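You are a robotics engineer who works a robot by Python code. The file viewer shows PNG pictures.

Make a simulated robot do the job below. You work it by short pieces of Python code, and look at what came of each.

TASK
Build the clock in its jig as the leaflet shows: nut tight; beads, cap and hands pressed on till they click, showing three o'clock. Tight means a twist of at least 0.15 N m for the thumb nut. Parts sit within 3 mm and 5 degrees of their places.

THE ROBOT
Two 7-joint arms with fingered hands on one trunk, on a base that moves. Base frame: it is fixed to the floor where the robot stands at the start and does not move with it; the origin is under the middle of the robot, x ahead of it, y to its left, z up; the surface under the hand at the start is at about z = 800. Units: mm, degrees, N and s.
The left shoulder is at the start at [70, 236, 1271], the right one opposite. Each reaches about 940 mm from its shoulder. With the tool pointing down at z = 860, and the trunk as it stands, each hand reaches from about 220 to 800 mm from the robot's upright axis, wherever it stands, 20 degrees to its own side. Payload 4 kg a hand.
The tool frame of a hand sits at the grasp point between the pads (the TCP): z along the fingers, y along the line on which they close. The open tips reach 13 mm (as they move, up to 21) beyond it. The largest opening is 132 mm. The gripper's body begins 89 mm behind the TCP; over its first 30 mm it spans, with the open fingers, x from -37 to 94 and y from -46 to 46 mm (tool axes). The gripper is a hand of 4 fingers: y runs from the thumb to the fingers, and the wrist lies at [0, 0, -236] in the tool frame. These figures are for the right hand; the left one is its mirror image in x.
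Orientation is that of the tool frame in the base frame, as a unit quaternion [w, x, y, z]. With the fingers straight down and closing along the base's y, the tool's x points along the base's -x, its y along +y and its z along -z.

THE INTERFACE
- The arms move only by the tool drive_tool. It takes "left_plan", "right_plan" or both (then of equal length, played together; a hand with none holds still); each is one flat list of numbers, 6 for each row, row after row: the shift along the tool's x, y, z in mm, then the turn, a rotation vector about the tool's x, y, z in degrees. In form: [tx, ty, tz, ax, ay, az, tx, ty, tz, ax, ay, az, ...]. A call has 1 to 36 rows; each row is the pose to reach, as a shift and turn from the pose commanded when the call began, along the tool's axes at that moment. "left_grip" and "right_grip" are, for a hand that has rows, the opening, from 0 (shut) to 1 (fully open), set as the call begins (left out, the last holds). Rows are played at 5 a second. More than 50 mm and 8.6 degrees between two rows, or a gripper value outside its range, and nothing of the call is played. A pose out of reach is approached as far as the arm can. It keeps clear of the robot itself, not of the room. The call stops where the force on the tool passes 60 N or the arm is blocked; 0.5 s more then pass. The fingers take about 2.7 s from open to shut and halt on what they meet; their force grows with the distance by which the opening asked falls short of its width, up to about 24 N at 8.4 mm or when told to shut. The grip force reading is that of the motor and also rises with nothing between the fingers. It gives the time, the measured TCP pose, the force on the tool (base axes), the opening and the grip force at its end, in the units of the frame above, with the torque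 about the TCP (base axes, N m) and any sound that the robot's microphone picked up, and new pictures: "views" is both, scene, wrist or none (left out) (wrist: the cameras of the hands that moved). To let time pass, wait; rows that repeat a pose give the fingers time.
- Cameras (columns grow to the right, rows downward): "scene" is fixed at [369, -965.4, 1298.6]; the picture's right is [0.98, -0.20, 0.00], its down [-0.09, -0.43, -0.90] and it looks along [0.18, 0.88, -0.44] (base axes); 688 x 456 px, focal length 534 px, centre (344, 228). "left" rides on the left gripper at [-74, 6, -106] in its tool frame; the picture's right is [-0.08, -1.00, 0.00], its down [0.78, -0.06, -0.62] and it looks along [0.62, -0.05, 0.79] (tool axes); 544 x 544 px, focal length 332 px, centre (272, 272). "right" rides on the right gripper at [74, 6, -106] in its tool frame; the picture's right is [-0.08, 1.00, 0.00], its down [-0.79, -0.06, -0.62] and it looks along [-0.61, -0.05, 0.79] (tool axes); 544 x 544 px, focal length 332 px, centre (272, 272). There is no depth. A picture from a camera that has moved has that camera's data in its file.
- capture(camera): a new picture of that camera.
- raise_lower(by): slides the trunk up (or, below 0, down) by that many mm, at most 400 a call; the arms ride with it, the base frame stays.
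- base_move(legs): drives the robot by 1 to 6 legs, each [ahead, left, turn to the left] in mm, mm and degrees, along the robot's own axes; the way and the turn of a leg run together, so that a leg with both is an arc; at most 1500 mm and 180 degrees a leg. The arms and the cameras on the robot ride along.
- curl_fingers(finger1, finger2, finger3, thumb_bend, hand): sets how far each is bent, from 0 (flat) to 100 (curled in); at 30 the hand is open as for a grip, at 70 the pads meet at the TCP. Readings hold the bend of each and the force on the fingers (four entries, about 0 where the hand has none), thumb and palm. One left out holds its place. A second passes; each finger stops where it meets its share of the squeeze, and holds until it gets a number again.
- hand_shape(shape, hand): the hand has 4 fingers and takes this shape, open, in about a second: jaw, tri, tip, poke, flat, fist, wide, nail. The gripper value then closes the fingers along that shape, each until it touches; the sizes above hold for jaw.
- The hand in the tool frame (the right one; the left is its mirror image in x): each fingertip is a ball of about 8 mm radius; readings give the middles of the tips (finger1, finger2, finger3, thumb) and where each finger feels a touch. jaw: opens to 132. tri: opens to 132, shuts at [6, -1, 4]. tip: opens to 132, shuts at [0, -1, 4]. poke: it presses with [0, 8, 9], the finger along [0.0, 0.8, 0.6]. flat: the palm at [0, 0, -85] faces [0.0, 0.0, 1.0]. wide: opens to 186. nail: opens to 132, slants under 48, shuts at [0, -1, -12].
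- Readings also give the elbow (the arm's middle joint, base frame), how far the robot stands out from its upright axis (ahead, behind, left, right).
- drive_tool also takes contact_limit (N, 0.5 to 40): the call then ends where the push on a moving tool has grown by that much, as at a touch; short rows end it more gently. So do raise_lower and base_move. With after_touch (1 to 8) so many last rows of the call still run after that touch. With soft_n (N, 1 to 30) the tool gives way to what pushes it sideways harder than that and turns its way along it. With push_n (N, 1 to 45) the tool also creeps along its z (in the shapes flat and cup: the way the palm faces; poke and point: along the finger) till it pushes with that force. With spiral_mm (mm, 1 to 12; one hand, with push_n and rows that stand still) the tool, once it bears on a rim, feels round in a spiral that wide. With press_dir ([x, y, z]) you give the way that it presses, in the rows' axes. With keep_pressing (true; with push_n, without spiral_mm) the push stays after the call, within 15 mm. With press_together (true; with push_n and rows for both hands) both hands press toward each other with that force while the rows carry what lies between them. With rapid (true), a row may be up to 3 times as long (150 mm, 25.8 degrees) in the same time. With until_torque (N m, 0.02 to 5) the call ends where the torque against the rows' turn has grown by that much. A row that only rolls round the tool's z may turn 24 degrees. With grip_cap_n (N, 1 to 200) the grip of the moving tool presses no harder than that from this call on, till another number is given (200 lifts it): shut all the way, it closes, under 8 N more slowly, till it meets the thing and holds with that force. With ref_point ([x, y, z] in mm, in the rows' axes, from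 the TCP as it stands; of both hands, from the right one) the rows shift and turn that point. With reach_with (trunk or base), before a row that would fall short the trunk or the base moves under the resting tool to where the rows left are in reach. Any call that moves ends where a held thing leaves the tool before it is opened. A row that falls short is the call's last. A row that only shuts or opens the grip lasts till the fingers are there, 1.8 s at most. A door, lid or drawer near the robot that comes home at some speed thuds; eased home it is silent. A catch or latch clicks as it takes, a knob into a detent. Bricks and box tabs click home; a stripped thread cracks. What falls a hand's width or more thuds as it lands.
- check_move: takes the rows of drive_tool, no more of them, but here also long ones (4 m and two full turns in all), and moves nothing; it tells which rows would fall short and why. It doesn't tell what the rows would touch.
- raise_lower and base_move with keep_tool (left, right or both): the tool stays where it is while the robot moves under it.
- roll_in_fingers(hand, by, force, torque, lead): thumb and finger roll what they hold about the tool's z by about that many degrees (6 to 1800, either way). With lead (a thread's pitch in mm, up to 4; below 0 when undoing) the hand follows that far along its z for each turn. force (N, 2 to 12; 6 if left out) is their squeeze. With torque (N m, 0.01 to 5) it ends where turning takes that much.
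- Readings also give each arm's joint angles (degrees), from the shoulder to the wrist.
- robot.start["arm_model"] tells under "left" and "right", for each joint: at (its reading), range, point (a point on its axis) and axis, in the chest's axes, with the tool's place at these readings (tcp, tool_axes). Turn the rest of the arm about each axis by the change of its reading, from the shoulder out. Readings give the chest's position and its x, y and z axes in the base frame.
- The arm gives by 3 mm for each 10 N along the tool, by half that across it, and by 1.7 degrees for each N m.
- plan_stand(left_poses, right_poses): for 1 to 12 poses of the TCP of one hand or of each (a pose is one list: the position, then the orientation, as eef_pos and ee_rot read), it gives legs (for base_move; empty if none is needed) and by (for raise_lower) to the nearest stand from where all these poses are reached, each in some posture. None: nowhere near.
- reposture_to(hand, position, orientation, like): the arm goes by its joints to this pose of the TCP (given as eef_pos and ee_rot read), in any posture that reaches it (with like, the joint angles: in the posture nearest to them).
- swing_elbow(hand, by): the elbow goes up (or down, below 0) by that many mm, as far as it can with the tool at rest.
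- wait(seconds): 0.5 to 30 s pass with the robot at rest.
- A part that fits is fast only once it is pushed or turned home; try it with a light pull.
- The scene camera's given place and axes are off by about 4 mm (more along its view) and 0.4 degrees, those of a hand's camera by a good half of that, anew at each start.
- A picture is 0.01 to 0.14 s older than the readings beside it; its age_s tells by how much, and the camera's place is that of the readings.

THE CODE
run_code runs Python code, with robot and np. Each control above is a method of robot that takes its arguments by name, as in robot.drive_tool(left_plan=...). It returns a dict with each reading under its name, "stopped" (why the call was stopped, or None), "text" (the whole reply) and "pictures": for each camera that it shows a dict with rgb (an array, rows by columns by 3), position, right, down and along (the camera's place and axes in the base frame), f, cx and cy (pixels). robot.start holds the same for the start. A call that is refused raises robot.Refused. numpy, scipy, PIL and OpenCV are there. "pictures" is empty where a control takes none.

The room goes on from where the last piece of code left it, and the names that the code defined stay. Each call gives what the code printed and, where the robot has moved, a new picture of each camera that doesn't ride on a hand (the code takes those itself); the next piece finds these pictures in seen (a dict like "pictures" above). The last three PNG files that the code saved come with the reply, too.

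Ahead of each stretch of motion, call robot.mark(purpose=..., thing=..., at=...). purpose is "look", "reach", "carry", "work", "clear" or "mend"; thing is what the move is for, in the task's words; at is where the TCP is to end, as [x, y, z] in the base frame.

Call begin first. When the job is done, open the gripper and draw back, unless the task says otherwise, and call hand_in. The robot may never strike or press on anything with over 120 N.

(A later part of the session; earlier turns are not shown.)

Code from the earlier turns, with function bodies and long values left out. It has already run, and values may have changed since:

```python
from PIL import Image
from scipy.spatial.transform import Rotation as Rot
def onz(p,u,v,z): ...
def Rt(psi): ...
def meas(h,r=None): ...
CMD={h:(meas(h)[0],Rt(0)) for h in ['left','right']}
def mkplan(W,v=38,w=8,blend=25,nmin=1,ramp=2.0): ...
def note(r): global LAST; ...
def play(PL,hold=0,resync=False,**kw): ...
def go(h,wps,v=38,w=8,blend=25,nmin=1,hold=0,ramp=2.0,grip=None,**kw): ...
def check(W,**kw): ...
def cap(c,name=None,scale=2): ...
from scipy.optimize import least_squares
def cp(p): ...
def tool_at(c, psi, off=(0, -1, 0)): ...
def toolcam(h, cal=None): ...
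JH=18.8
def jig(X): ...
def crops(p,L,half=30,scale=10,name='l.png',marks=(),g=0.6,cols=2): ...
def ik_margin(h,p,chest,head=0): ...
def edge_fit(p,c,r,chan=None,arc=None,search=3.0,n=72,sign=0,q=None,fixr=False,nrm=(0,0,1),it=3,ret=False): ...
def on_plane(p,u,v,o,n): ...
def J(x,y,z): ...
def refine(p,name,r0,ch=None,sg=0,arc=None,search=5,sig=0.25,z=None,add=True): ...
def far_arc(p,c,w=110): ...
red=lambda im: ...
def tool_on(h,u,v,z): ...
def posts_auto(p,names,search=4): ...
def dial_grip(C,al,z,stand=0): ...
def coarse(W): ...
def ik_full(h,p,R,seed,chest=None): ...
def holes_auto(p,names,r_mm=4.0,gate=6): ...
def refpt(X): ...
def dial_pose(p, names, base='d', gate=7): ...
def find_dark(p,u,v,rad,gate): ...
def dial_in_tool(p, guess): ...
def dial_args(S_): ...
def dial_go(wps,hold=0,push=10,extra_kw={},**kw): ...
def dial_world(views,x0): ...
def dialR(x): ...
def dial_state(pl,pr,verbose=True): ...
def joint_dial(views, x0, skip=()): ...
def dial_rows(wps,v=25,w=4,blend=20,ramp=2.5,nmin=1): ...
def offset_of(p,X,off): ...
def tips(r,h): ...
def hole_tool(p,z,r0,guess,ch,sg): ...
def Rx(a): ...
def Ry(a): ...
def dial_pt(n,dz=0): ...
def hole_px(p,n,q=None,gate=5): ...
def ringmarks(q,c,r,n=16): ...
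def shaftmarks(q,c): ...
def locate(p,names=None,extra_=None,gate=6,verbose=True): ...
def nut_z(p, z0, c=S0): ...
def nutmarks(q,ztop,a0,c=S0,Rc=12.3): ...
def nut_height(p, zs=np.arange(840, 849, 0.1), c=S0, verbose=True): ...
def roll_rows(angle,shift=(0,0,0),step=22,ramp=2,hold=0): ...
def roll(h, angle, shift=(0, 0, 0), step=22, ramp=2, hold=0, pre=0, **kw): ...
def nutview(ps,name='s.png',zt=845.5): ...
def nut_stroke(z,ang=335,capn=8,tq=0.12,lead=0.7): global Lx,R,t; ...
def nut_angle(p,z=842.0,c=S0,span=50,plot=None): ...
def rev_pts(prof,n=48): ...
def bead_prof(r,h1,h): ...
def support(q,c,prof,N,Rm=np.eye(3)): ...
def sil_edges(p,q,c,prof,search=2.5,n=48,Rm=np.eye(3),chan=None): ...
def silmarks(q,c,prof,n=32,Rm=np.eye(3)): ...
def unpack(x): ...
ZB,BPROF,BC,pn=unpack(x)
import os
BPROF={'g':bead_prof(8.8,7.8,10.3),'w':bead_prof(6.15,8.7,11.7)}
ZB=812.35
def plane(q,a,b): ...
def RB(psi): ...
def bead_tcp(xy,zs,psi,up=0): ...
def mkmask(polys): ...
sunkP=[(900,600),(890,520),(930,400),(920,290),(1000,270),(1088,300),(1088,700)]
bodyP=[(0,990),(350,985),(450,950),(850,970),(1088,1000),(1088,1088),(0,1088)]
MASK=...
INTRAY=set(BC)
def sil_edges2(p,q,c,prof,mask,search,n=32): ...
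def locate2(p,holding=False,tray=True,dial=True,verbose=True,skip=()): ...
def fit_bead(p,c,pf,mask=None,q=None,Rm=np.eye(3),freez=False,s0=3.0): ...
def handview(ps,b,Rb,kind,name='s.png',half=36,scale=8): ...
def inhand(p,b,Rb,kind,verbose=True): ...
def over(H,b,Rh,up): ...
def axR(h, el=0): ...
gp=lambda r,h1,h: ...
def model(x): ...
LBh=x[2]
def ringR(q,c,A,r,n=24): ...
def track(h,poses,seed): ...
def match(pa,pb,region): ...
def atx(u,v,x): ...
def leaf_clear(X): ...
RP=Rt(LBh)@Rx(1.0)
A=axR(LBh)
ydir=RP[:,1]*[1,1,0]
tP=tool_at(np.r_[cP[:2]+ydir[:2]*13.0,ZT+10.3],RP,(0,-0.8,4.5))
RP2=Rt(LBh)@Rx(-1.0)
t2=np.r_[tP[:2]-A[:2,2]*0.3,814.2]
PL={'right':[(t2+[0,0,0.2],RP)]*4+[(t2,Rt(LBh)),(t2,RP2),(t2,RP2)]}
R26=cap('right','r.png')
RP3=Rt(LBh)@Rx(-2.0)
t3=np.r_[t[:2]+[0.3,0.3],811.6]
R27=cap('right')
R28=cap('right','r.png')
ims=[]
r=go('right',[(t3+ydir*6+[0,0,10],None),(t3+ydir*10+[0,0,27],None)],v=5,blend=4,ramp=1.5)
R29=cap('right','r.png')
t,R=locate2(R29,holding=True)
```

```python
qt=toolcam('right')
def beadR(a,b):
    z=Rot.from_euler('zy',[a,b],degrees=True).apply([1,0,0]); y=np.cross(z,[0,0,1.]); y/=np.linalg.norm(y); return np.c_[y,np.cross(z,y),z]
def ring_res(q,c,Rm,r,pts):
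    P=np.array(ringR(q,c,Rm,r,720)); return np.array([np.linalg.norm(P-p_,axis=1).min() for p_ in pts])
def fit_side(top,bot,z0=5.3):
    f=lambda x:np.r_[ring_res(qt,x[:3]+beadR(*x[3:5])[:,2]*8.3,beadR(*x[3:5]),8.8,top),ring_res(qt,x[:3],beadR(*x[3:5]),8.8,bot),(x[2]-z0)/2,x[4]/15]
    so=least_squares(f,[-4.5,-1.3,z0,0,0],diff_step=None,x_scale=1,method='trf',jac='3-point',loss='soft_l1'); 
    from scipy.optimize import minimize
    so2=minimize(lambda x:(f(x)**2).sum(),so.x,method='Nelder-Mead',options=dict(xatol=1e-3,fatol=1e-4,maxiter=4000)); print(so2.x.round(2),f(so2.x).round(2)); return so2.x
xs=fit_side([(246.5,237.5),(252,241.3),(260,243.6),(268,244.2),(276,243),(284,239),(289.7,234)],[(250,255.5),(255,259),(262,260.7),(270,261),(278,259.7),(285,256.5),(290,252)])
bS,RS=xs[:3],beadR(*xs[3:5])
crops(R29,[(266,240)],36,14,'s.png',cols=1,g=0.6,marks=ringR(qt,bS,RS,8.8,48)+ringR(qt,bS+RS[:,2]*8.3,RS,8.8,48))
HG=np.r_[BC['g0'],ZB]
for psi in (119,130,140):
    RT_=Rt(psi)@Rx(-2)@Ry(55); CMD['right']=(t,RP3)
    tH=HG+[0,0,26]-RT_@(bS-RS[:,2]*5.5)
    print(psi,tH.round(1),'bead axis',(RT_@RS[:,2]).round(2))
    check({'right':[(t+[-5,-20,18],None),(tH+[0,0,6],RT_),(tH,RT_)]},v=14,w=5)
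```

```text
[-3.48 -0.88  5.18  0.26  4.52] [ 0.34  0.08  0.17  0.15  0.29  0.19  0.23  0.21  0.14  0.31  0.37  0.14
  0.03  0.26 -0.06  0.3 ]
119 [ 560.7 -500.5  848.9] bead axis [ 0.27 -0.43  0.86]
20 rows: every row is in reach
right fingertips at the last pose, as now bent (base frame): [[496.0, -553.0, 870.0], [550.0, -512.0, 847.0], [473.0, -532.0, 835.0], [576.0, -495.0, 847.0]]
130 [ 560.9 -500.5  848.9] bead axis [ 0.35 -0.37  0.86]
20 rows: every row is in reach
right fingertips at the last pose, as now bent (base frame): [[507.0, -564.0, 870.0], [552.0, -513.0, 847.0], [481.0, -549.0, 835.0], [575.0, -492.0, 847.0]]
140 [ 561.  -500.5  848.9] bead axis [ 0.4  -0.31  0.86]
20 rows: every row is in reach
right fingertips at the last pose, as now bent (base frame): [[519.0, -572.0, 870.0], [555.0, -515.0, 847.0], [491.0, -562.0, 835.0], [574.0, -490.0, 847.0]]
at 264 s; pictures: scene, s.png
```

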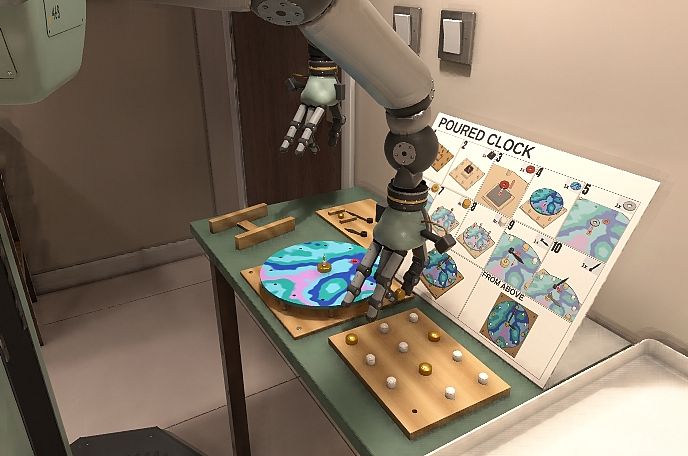

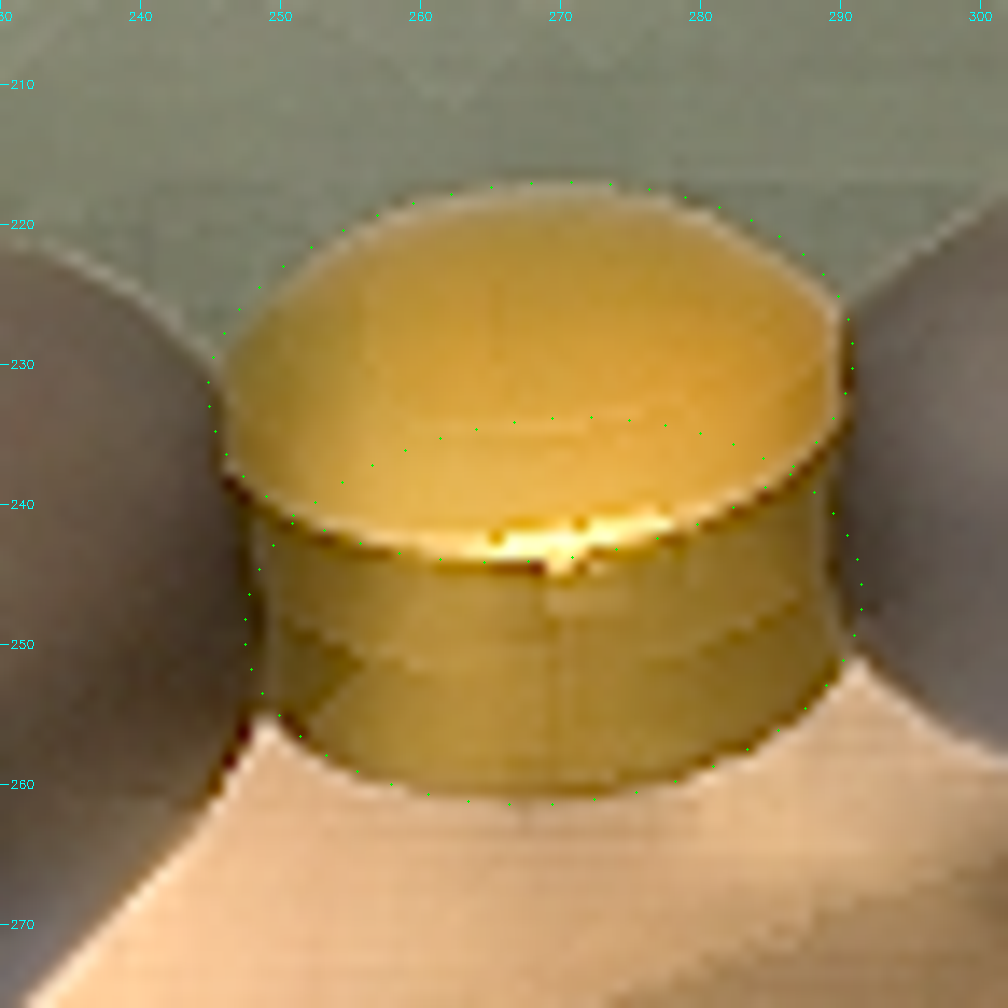

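```python
RT_=Rt(125)@Rx(-1.5)@Ry(58); CMD['right']=(t,RP3)
pin=bS-RS[:,2]*5.5
tH=HG+[0,0,32]-RT_@pin
robot.mark(purpose='mend',thing='gold bead',at=list(map(float,HG-RT_@pin)))
r=go('right',[(t+[-5,-20,18],None),(tH+[0,0,2],RT_),(tH,RT_)],v=12,w=4.5,ramp=3); tips(r,'right'); print(r['right_joint angles'])
R30=cap('right','r.png'); t,R=locate2(R30,holding=True,dial=False); print(t,tH-t)
q=cp(R30); crops(R30,[(266,250)],50,10,'s.png',cols=1,g=0.6,marks=ringR(qt,bS,RS,8.8,48)+ringR(qt,bS+RS[:,2]*8.3,RS,8.8,48)+ringmarks(q,HG,2.8))
```

```text
t 269.2 stopped: None {}
  right pos [ 560.  -501.6  854.8] dcmd [-0.4 -1.5 -0.1] yaw 124.9 z [ 0.474 -0.709 -0.522] F [1.4, -0.1, -0.2] M [0.01, -0.02, 0.01] w 14.9 g 5.1
   ["right joints allow a turn about the tool's z of: [200.0, -140.0]"]
  tips [[22.4, 81.7, 0.7], [0.3, 13.9, 5.4], [-23.5, 91.0, -1.7], [-0.3, -16.9, 3.1]] forces [0.0, 4.2, 0.0, 0.1, 4.2, 0.0] touch [None, [0.4, 8.3, 3.8], None, [0.1, -9.3, 4.0]] mean None
[83.9, 18.1, -144.5, 91.9, -84.7, -46.4, -27.1]
pic 111 right
locate 111 [-0.14 -1.08  0.28  0.02 -0.03 -0.1 ] {'w5': 0.16, 'w0': 0.55} {}
[ 561.18703689 -501.65474795  855.71298401] [-0.78282435  1.53848015 -0.77081464]
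at 269 s; pictures: scene, r.png, s.png
```

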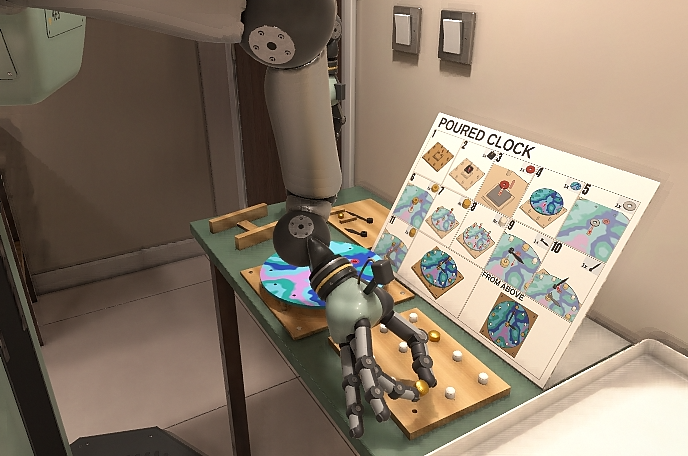

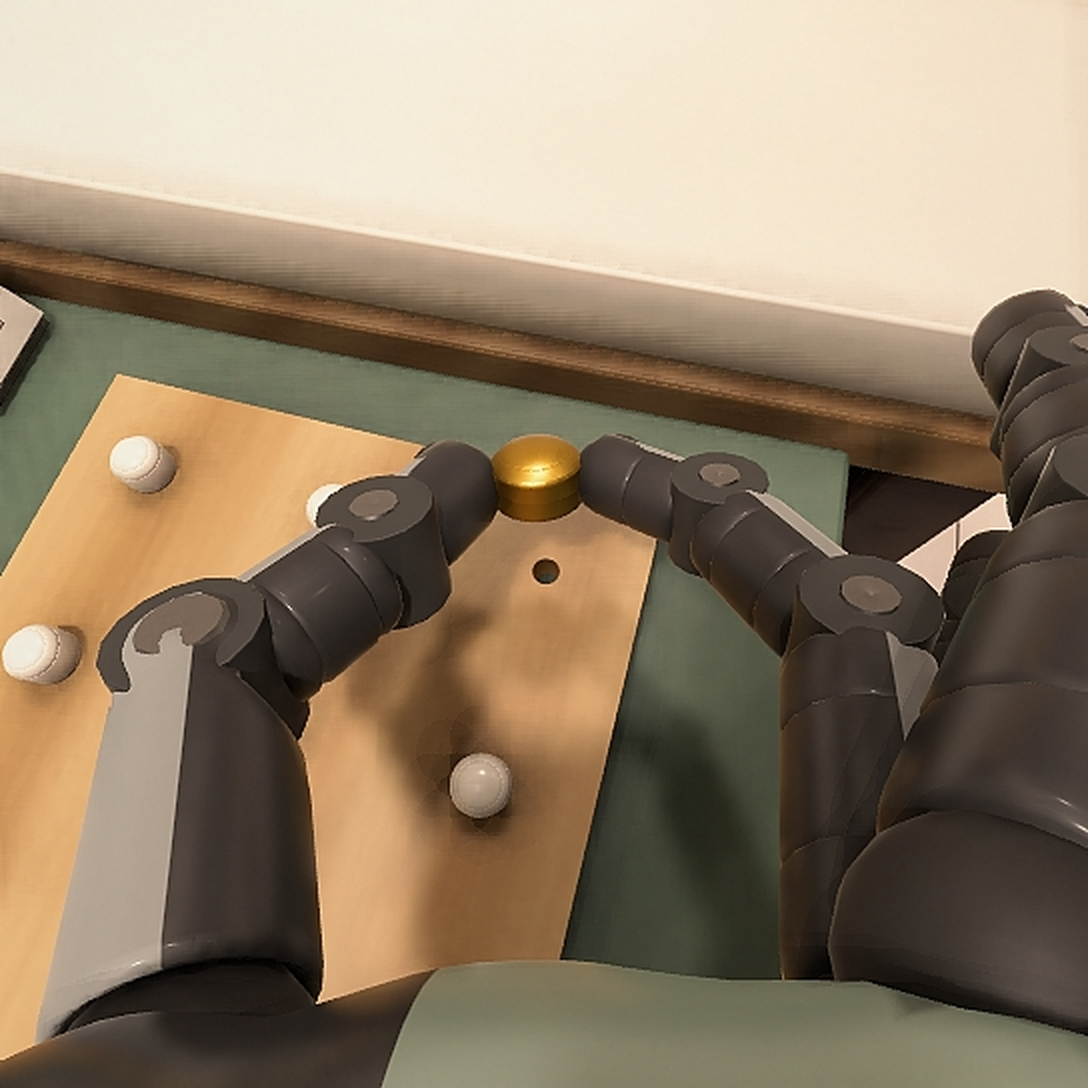

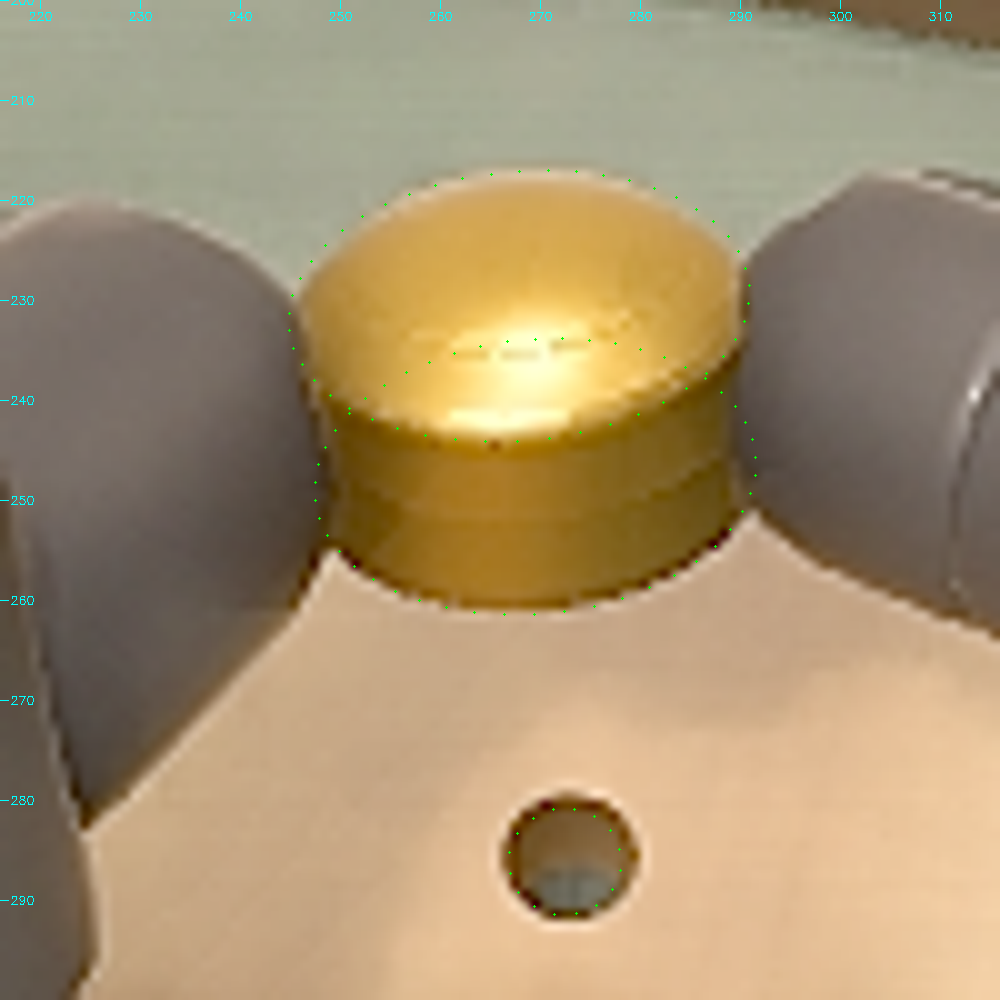

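```python
c_,r_,e_=edge_fit(R30,HG+[0,-0.4,0],3.3,None,search=2.0,q=q); print(c_,r_,e_)
print('table edge',jig(onz(q,848/2,460/2,800.2)),jig(onz(q,843/2,540/2,800.2)))
HG2=c_.copy(); aim=bS-RS[:,2]*2.5
def low_pts(t,R):
    ax=R@RS[:,2]; f=t+R@bS; rho=np.arccos(ax[2])
    return dict(rho=round(float(np.degrees(rho)),1),corner=round(float(f[2]-8.8*np.sin(rho)),1),pin=round(float(f[2]-3.4*ax[2]-2.1),1),thumb=round(float((t+R@np.array([-0.3,-16.9,3.1]))[2]-9.3),1),finger=round(float((t+R@np.array([0.3,13.9,5.4]))[2]-8),1),spare=jig(t+R@np.array([-23.5,91,-1.7])).round(0),aim=((t+R@aim)-HG2).round(2))
print(low_pts(t,R))
tF=np.r_[(HG2-R@aim)[:2],t[2]-(low_pts(t,R)['pin']-ZB)]; print(tF,low_pts(tF,R))
CMD['right']=(t,RT_)
r=go('right',[(tF+[0,0,5],None)],v=6,contact_limit=3); tips(r,'right')
R31=cap('right','r.png'); t,R=locate2(R31,holding=True,dial=False); print(t,low_pts(t,R))
q=cp(R31); crops(R31,[(266,250)],50,10,'s.png',cols=1,g=0.6,marks=ringR(qt,bS,RS,8.8,48)+ringmarks(q,HG2,3.3))
```

```text
[ 560.77849854 -500.08459334  812.35      ] 3.354793164819533 0.050168472512481355
table edge [-124.72 -381.67  800.2 ] [-125.58 -357.11  800.2 ]
{'rho': 27.2, 'corner': 846.0, 'pin': 844.9, 'thumb': 844.0, 'finger': 845.6, 'spare': array([-143., -340.,  839.]), 'aim': array([ 1.77, -2.38, 35.44])}
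[ 559.41688245 -499.27764013  823.16298401] {'rho': 27.2, 'corner': 813.4, 'pin': 812.3, 'thumb': 811.5, 'finger': 813.0, 'spare': array([-144., -337.,  807.]), 'aim': array([0.  , 0.  , 2.89])}
t 271.1 stopped: None {}
  right pos [ 558.8 -499.   827.4] dcmd [-0.6  0.3 -0.8] yaw 125.0 z [ 0.476 -0.701 -0.531] F [-0.3, 0.2, 0.2] M [-0.02, -0.04, 0.0] w 14.9 g 4.7
   ["right joints allow a turn about the tool's z of: [200.0, -140.0]"]
  tips [[22.4, 81.7, 0.7], [0.3, 13.9, 5.4], [-23.5, 91.0, -1.7], [-0.3, -16.9, 3.1]] forces [0.0, 4.2, 0.1, 0.0, 4.2, 0.1] touch [None, [0.1, 8.2, 4.9], None, [0.3, -8.8, 3.5]] mean None
pic 112 right
locate 112 [-0.37 -0.4  -0.72  0.02 -0.3  -0.06] {'w2': 0.11, 'w5': 0.11, 'w0': 0.4} {}
[ 559.53128646 -499.10453705  827.17870592] {'rho': 27.5, 'corner': 817.4, 'pin': 816.4, 'thumb': 815.6, 'finger': 816.9, 'spare': array([-143., -337.,  810.]), 'aim': array([0.15, 0.25, 6.9 ])}
at 271 s; pictures: scene, r.png, s.png
```

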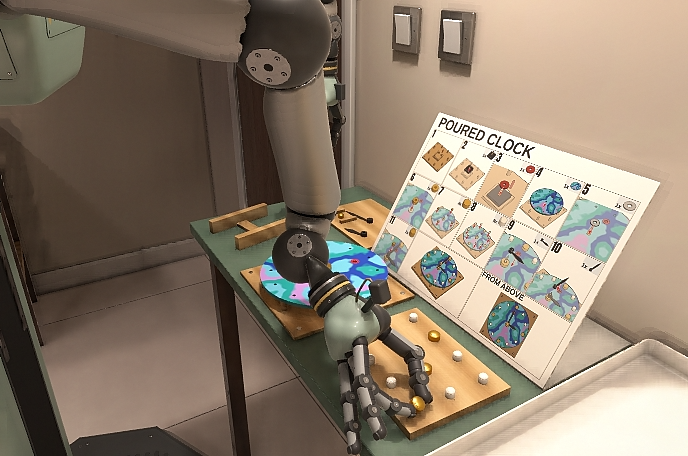

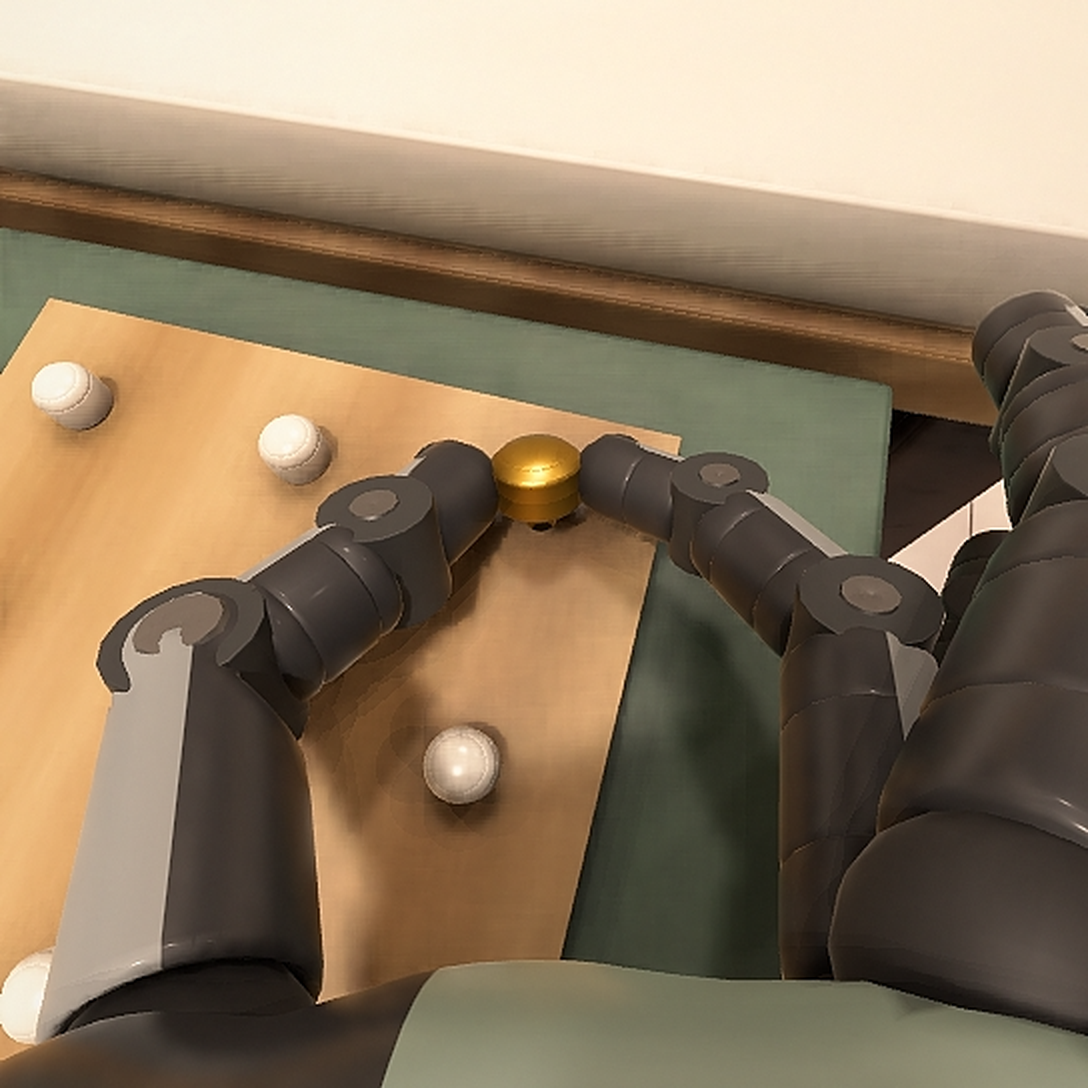

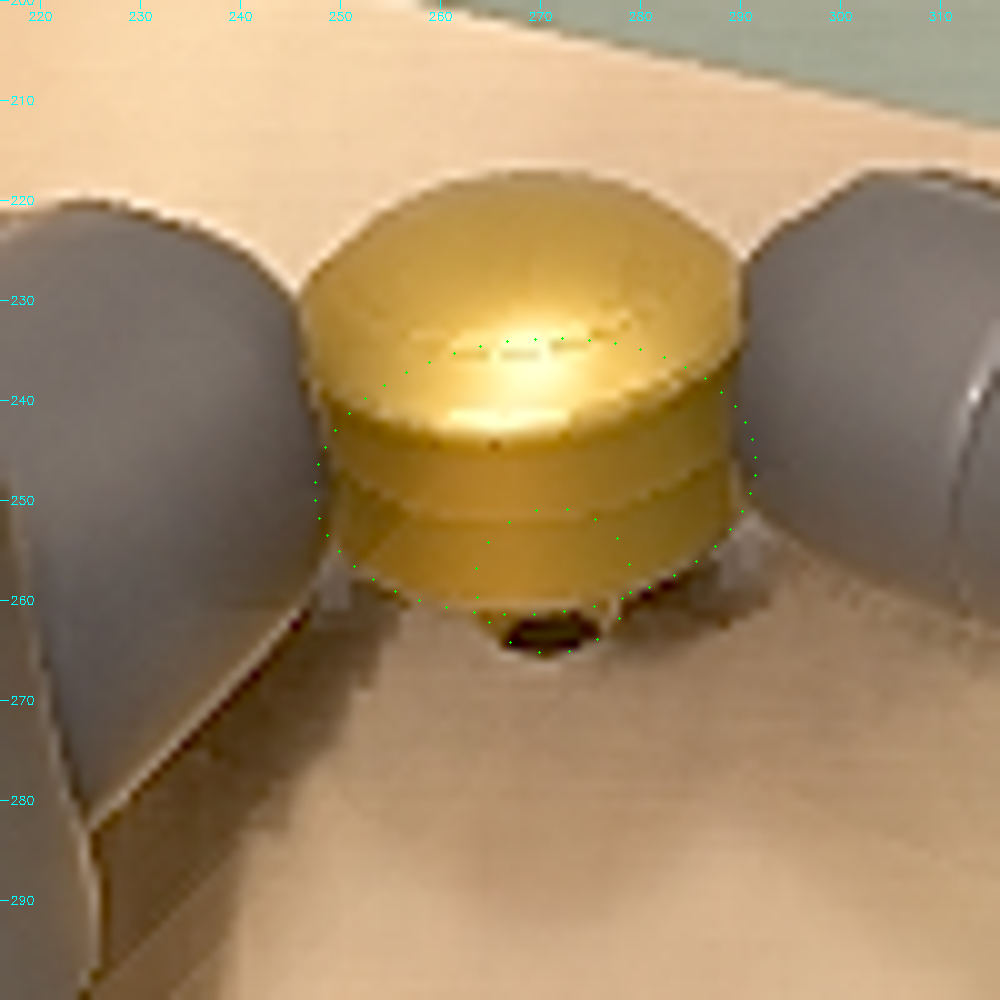

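```python
CMD['right']=(t,RT_)
r=go('right',[(t+[-0.1,-0.2,-6],None)],v=1.3,contact_limit=2.2,hold=1); tips(r,'right')
R32=cap('right'); t,R=locate2(R32,holding=True,dial=False); lp=low_pts(t,R); print(t,lp)
if lp['pin']<814.3 and np.linalg.norm(lp['aim'][:2])<1.1:
    r=play({'right':[CMD['right']]*3},right_grip=28/132); tips(r,'right')
R33=cap('right','r.png'); crops(R33,[(266,250)],50,10,'s.png',cols=1,g=0.6)
```

```text
t 272.7 stopped: stopped in row 5 (right hand): the force on the tool changed by as much as was asked; the commanded pose now lies on the row's line, as far along as the tool got {}
  right pos [ 558.5 -498.4  824.1] dcmd [0. 0. 0.] yaw 124.9 z [ 0.475 -0.703 -0.529] F [0.1, -0.2, 0.0] M [-0.01, 0.02, 0.03] w 14.9 g 4.0
   ["right joints allow a turn about the tool's z of: [200.0, -140.0]", "stopped in row 5 (right hand): the force on the tool changed by as much as was asked; the commanded pose now lies on the row's line, as far along as the tool got"]
  tips [[22.7, 84.0, 1.1], [0.3, 13.9, 5.4], [-22.9, 87.9, -1.3], [-0.3, -16.9, 3.1]] forces [0.0, 4.0, 0.0, 0.0, 4.0, 0.0] touch [None, [-0.9, 8.9, 6.1], None, [0.0, -10.1, 5.0]] mean None
pic 113 right
locate 113 [-0.23 -1.63 -0.57  0.01  0.    0.06] {'w2': 0.23, 'w5': 0.3, 'w0': 0.6} {}
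[ 559.32405019 -498.98506244  825.81559462] {'rho': 27.6, 'corner': 816.0, 'pin': 815.0, 'thumb': 814.2, 'finger': 815.6, 'spare': array([-144., -337.,  809.]), 'aim': array([-0.1 ,  0.36,  5.53])}
pic 114 right
at 273 s; pictures: scene, r.png, s.png
```

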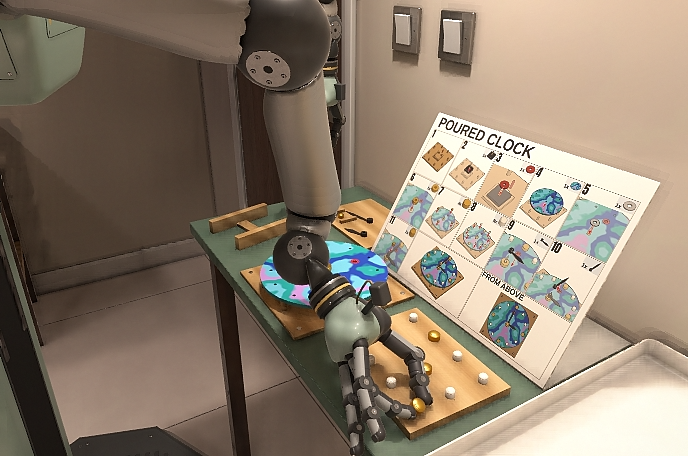

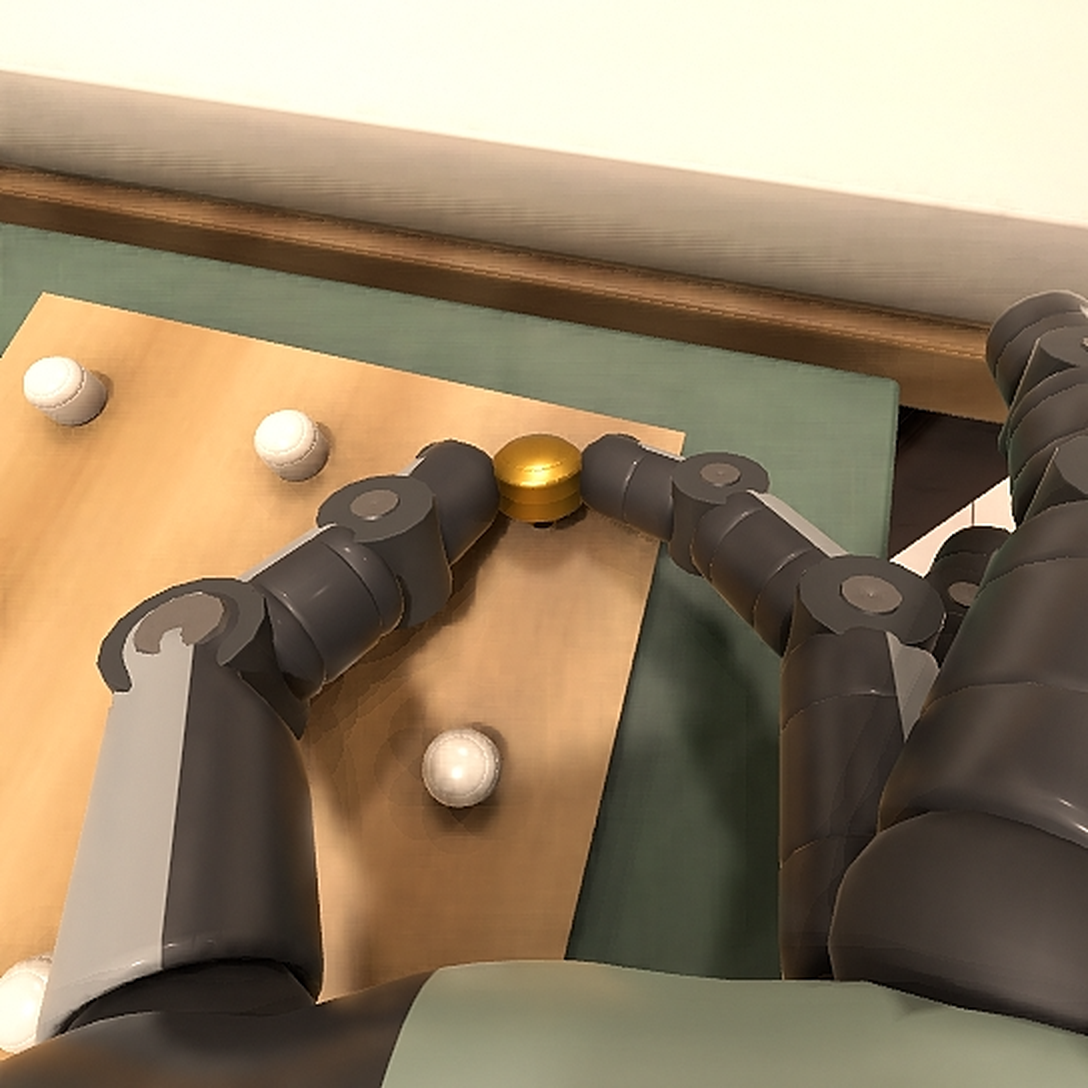

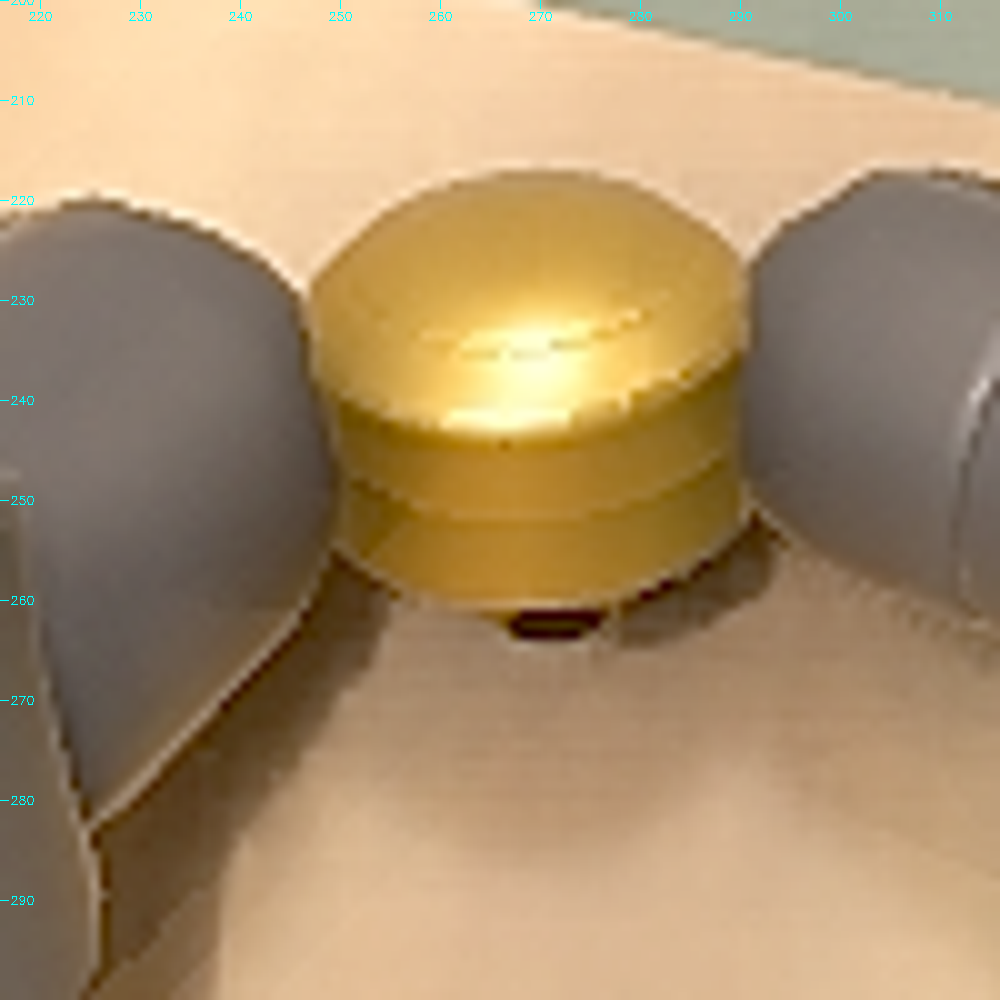

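```python
CMD['right']=(t,RT_)
r=go('right',[(t+[0.1,-0.3,-1.8],None)],v=1.0,ramp=0.5,hold=1); tips(r,'right')
R34=cap('right'); t,R=locate2(R34,holding=True,dial=False); lp=low_pts(t,R); print(t,lp)
if lp['pin']<814.6 and np.linalg.norm(lp['aim'][:2])<1.1:
    r=play({'right':[CMD['right']]*2},right_grip=28/132); tips(r,'right')
R35=cap('right','r.png'); crops(R35,[(266,250)],50,10,'s.png',cols=1,g=0.6)
```

```text
t 273.8 stopped: None {}
  right pos [ 558.6 -498.2  823.7] dcmd [-0.8  1.1 -0.3] yaw 125.0 z [ 0.477 -0.702 -0.529] F [1.8, -0.1, 4.0] M [0.02, -0.11, -0.02] w 14.3 g 4.8
   ["right joints allow a turn about the tool's z of: [200.0, -140.0]"]
  tips [[22.9, 85.7, 0.2], [-0.5, 14.5, 4.8], [-23.1, 92.3, -4.1], [0.1, -15.5, 2.9]] forces [0.0, 4.4, 0.0, 0.0, 8.4, 0.1] touch [None, [-0.4, 8.8, 5.8], None, [-3.3, -12.6, 9.9]] mean None
pic 115 right
locate 115 [ 0.65 -0.92 -0.67  0.04 -0.03 -0.02] {'w2': 0.19, 'w5': 0.21, 'w0': 0.49} {}
[ 560.11491161 -499.10738431  824.35355802] {'rho': 27.4, 'corner': 814.6, 'pin': 813.5, 'thumb': 812.8, 'finger': 814.0, 'spare': array([-143., -337.,  807.]), 'aim': array([0.75, 0.24, 4.08])}
t 275.8 stopped: None {}
  right pos [ 558.6 -498.6  824.1] dcmd [-0.8  0.7  0.1] yaw 125.0 z [ 0.477 -0.702 -0.529] F [0.3, 0.4, 2.8] M [0.02, -0.06, -0.03] w 29.8 g 0.2
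   ["right joints allow a turn about the tool's z of: [200.0, -140.0]"]
  tips [[22.5, 102.3, -12.1], [0.4, 22.3, 4.8], [-23.4, 103.0, -11.5], [-0.1, -25.0, 3.8]] forces [0.0, 0.0, 0.0, 0.0, 2.5, 0.1] touch [None, None, None, [-6.3, -28.7, 15.3]] mean [-0.31, 0.03, 0.45]
pic 116 right
at 276 s; pictures: scene, r.png, s.png
```

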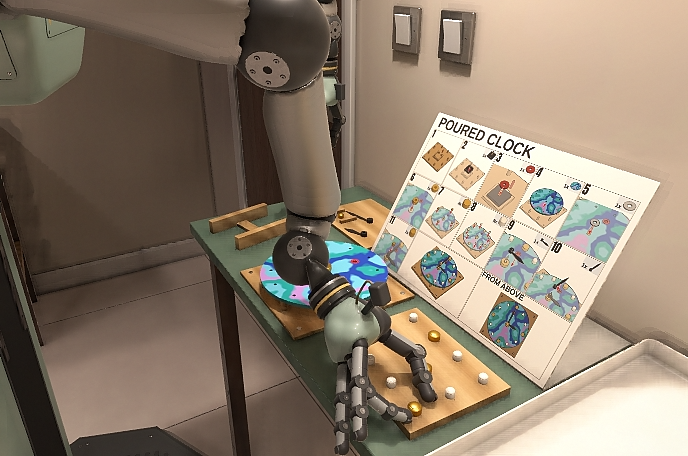

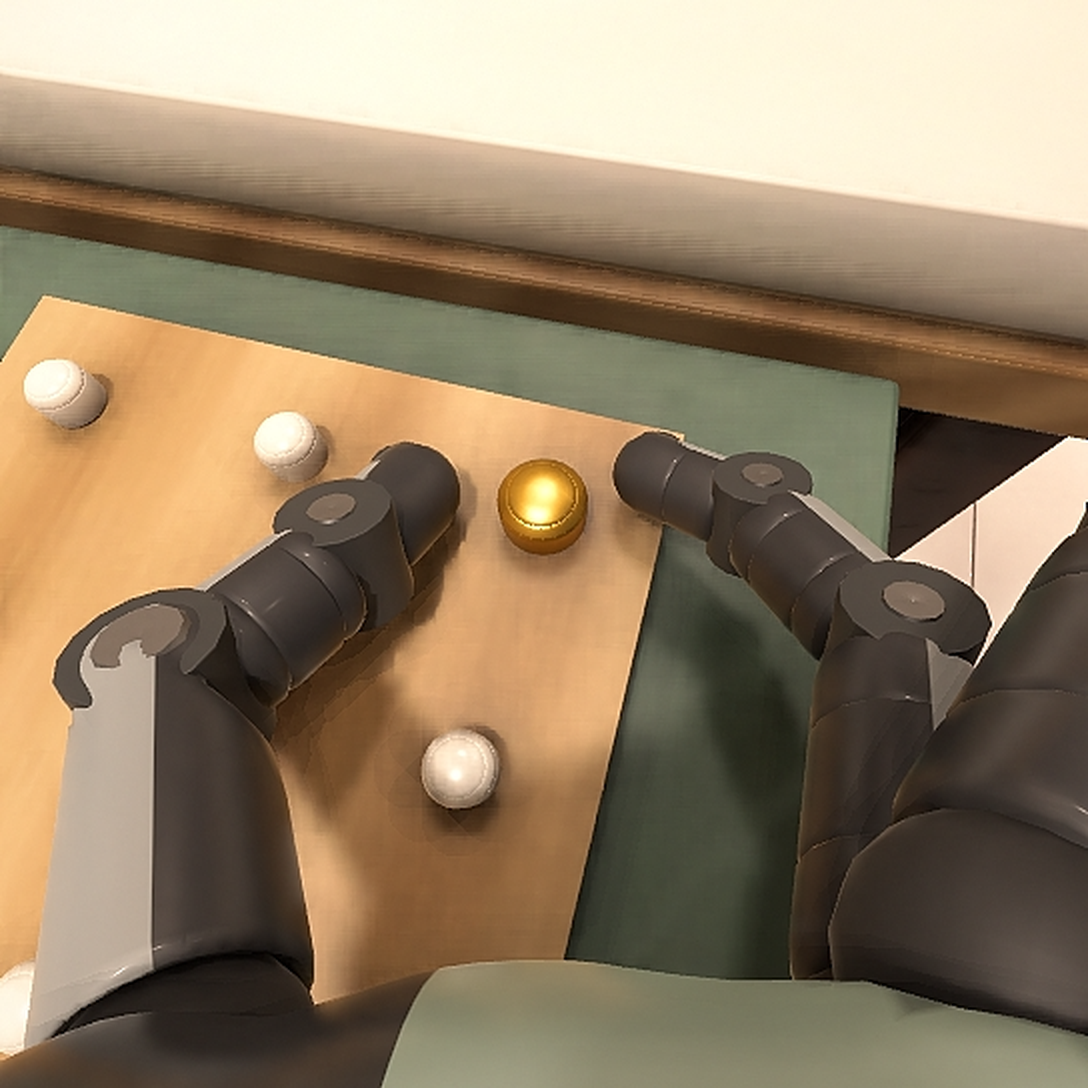

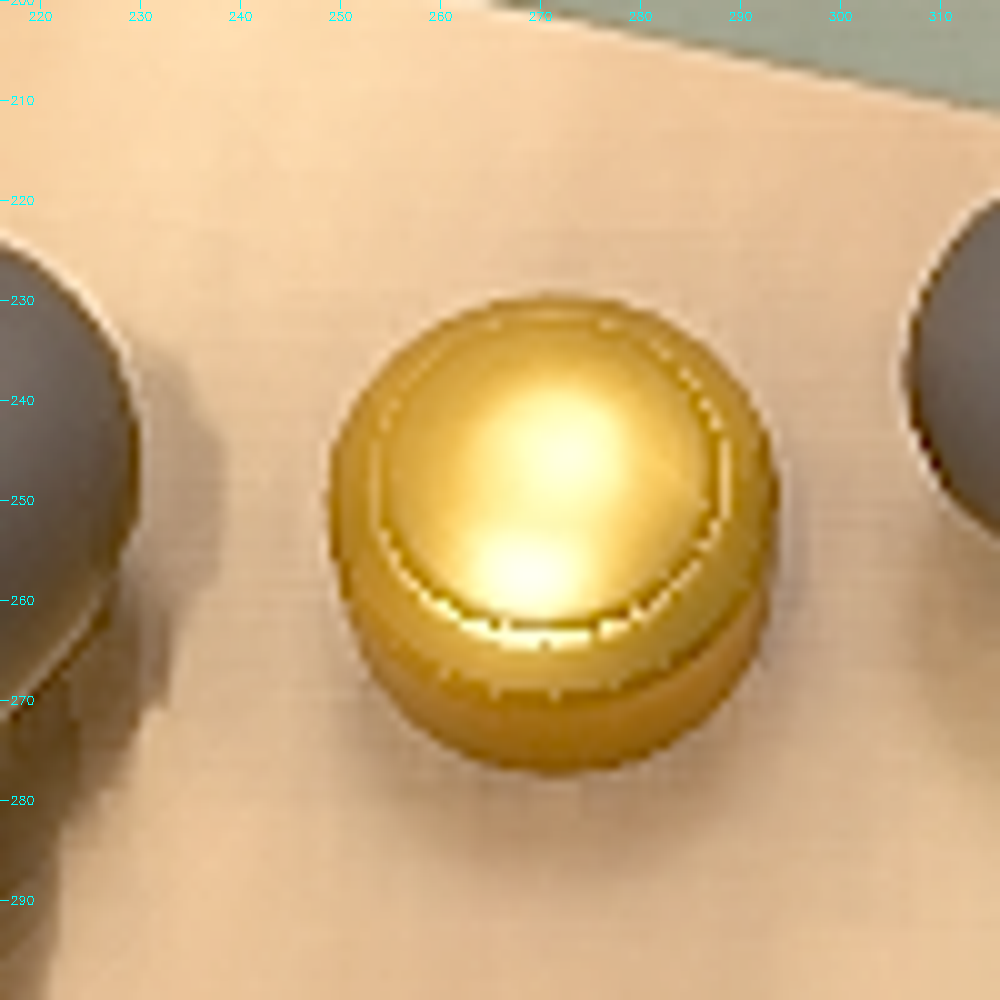

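```python
t,R=locate2(R35,dial=False); c_,e_,n_=fit_bead(R35,HG2,BPROF['g']); print(c_,e_); BC['g0']=c_[:2]; INTRAY.add('g0')
BPROF['g']=bead_prof(8.7,8.1,10.6)
LEAN=4.5; OFFN=np.array([0,-2.6,-3.0])
def RNB(psi): return Rt(psi)@Rx(-LEAN)
def nail_tcp(xy,zs,psi,up=0): return tool_at([xy[0],xy[1],zs+0.7+up],RNB(psi),OFFN)
PG=JH+45; CMD['right']=(t,RT_)
robot.mark(purpose='reach',thing='gold bead',at=list(map(float,nail_tcp(BC['g0'],ZB,PG))))
r=go('right',[(t+[0,0,18],None),(nail_tcp(BC['g0'],ZB,PG,48),RNB(PG))],v=12,w=8,blend=8,grip_cap_n=200); print(r['right_joint angles'])
r=note(robot.hand_shape(shape='nail',hand='right'))
PL=mkplan({'right':[(nail_tcp(BC['g0'],ZB,PG,17),RNB(PG))]},v=5,nmin=12); r=play(PL,right_grip=26/132); tips(r,'right')
R36=cap('right','r.png'); t,R=locate2(R36,dial=False); print(t,nail_tcp(BC['g0'],ZB,PG,17)-t)
```

```text
locate 116 [ 0.76 -1.02 -0.46  0.03 -0.08 -0.01] {'w2': 0.18, 'w5': 0.2, 'w0': 0.34} {}
[ 560.67877895 -500.14298795  812.35      ] 0.25
t 279.3 stopped: None {}
  right pos [ 556.6 -498.2  856.7] dcmd [-1.5  0.7 -1.6] yaw 63.8 z [-0.071  0.034 -0.997] F [-0.5, 0.4, -0.3] M [-0.01, -0.04, 0.0] w 29.4 g 0.1
   ["right joints allow a turn about the tool's z of: [210.0, -150.0]"]
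[87.8, 50.2, -116.9, 78.1, -64.1, 7.7, -34.8]
t 285.9 stopped: None {}
  right pos [ 556.4 -498.1  825.5] dcmd [-1.7  0.8 -1.8] yaw 63.8 z [-0.069  0.032 -0.997] F [-0.4, 0.2, 0.0] M [0.03, -0.01, -0.03] w 26.0 g 0.0
   ["right joints allow a turn about the tool's z of: [220.0, -150.0]"]
  tips [[22.9, 102.3, -12.3], [0.7, 21.1, -10.2], [-23.4, 103.0, -11.5], [0.3, -23.3, -13.0]] forces [0.0, 0.0, 0.0, 0.1, 0.0, 0.0] touch None mean None
pic 117 right
locate 117 [-0.56 -0.2   0.34  0.05  0.02 -0.09] {'g3': 0.19, 'w6': 0.22, 'w3': 0.15, 'w0': 0.21, 'g2': 0.29, 'w7': 0.17, 'g0': 0.35} {}
[ 557.28851937 -497.47082876  825.4159477 ] [ 0.85338504 -1.42386216  1.84729394]
at 286 s; pictures: scene, r.png
```

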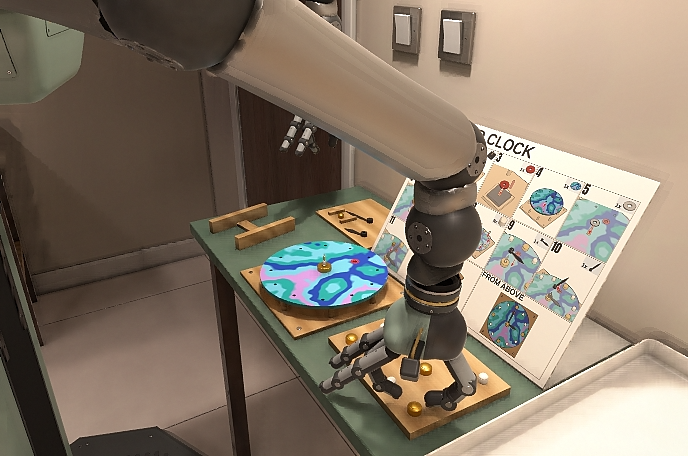

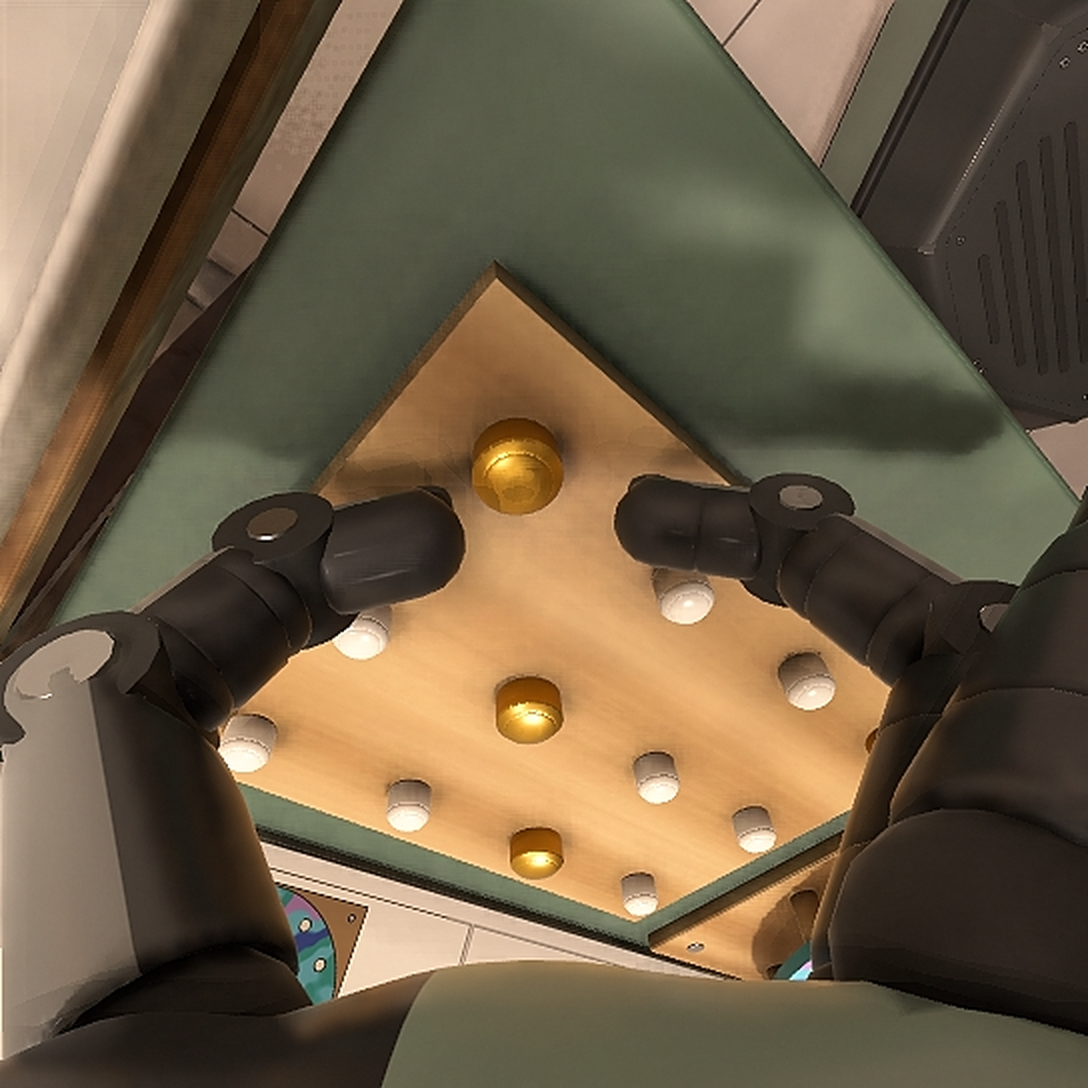

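```python
thumbN=[(0,1088),(0,650),(60,610),(130,600),(210,545),(210,505),(290,486),(430,483),(505,500),(505,580),(400,630),(290,735),(345,980),(345,1088)]
fingN=[(560,490),(600,472),(800,466),(860,488),(965,578),(1030,578),(1088,480),(1088,1088),(770,1088),(790,760),(740,600),(560,575)]
MASKT=dict(MASK); MASKN={False:mkmask([thumbN,fingN,bodyP]),True:mkmask([thumbN,fingN,bodyP,sunkP,[(470,450),(590,450),(590,580),(470,580)]])}; MASK=MASKN
CMD['right']=(t,RNB(PG))
r=go('right',[(nail_tcp(BC['g0'],ZB,PG,9),None),(nail_tcp(BC['g0'],ZB,PG,-2.5),None)],v=3.5,blend=4,contact_limit=3); tips(r,'right')
R37=cap('right'); t,R=locate2(R37,dial=False); print(t,nail_tcp(BC['g0'],ZB,PG,0)-t,'bead in tool',R.T@(np.r_[BC['g0'],ZB]-t))
CMD['right']=(t,RNB(PG))
if np.linalg.norm((nail_tcp(BC['g0'],ZB,PG,0)-t))<2.2:
    r=go('right',[(np.r_[nail_tcp(BC['g0'],ZB,PG,0)[:2],t[2]-0.6],None)],v=2,ramp=0.1,hold=2,grip=0.0,grip_cap_n=5); tips(r,'right')
R38=cap('right','r.png'); t,R=locate2(R38,dial=False,holding=True,skip=['g0']); b0=R.T@(np.r_[BC['g0'],ZB]-t); Rb0=R.T.copy(); print(t,b0)
handview([R37,R38],b0,Rb0,'g')
```

```text
t 287.9 stopped: None {}
  right pos [ 557.4 -499.8  810.4] dcmd [-0.7 -0.9  2.6] yaw 63.8 z [-0.069  0.032 -0.997] F [0.3, 0.4, 2.4] M [-0.03, -0.05, 0.0] w 26.4 g 0.0
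   ["right joints allow a turn about the tool's z of: [220.0, -150.0]"]
  tips [[22.9, 102.3, -12.3], [0.7, 21.1, -10.2], [-23.4, 103.0, -11.5], [0.3, -23.3, -13.0]] forces [0.0, 0.1, 0.0, 0.0, 2.5, 0.0] touch [None, None, None, [-0.4, -23.0, -3.6]] mean None
pic 118 right
locate 118 [-0.09  0.25 -0.07  0.09  0.   -0.01] {'w2': 0.2, 'g3': 0.27, 'w6': 0.26, 'w3': 0.15, 'w0': 0.27, 'g2': 0.42, 'w7': 0.14} {}
[ 558.33270209 -499.41528407  809.63527199] [-0.19079768  0.52059314  0.62796966] bead in tool [-0.37889185 -2.21036777 -2.89380252]
t 289.4 stopped: None {}
  right pos [ 558.5 -498.9  808.6] dcmd [ 0.4 -0.  -0.4] yaw 63.8 z [-0.067  0.031 -0.997] F [1.3, -0.1, 3.2] M [0.01, -0.04, -0.01] w 13.6 g 5.3
   ["right joints allow a turn about the tool's z of: [220.0, -150.0]"]
  tips [[23.5, 92.0, -4.1], [0.0, 12.7, -10.5], [-23.3, 92.2, -3.0], [0.1, -17.1, -13.6]] forces [0.1, 3.9, 0.1, 0.0, 6.6, 0.1] touch [None, [0.2, 7.1, -9.7], None, [0.5, -14.4, -8.9]] mean [0.9, -0.35, 3.91]
pic 119 right
locate 119 [-0.02  0.36  0.5   0.03 -0.02 -0.02] {'w2': 0.18, 'g3': 0.18, 'w6': 0.28, 'w3': 0.08, 'w0': 0.19, 'g2': 0.29, 'w7': 0.12} {}
[ 558.61884832 -498.56665028  809.12469716] [ 0.51108198 -2.29188525 -3.40834128]
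at 289 s; pictures: scene, r.png, t.png, s.png
```

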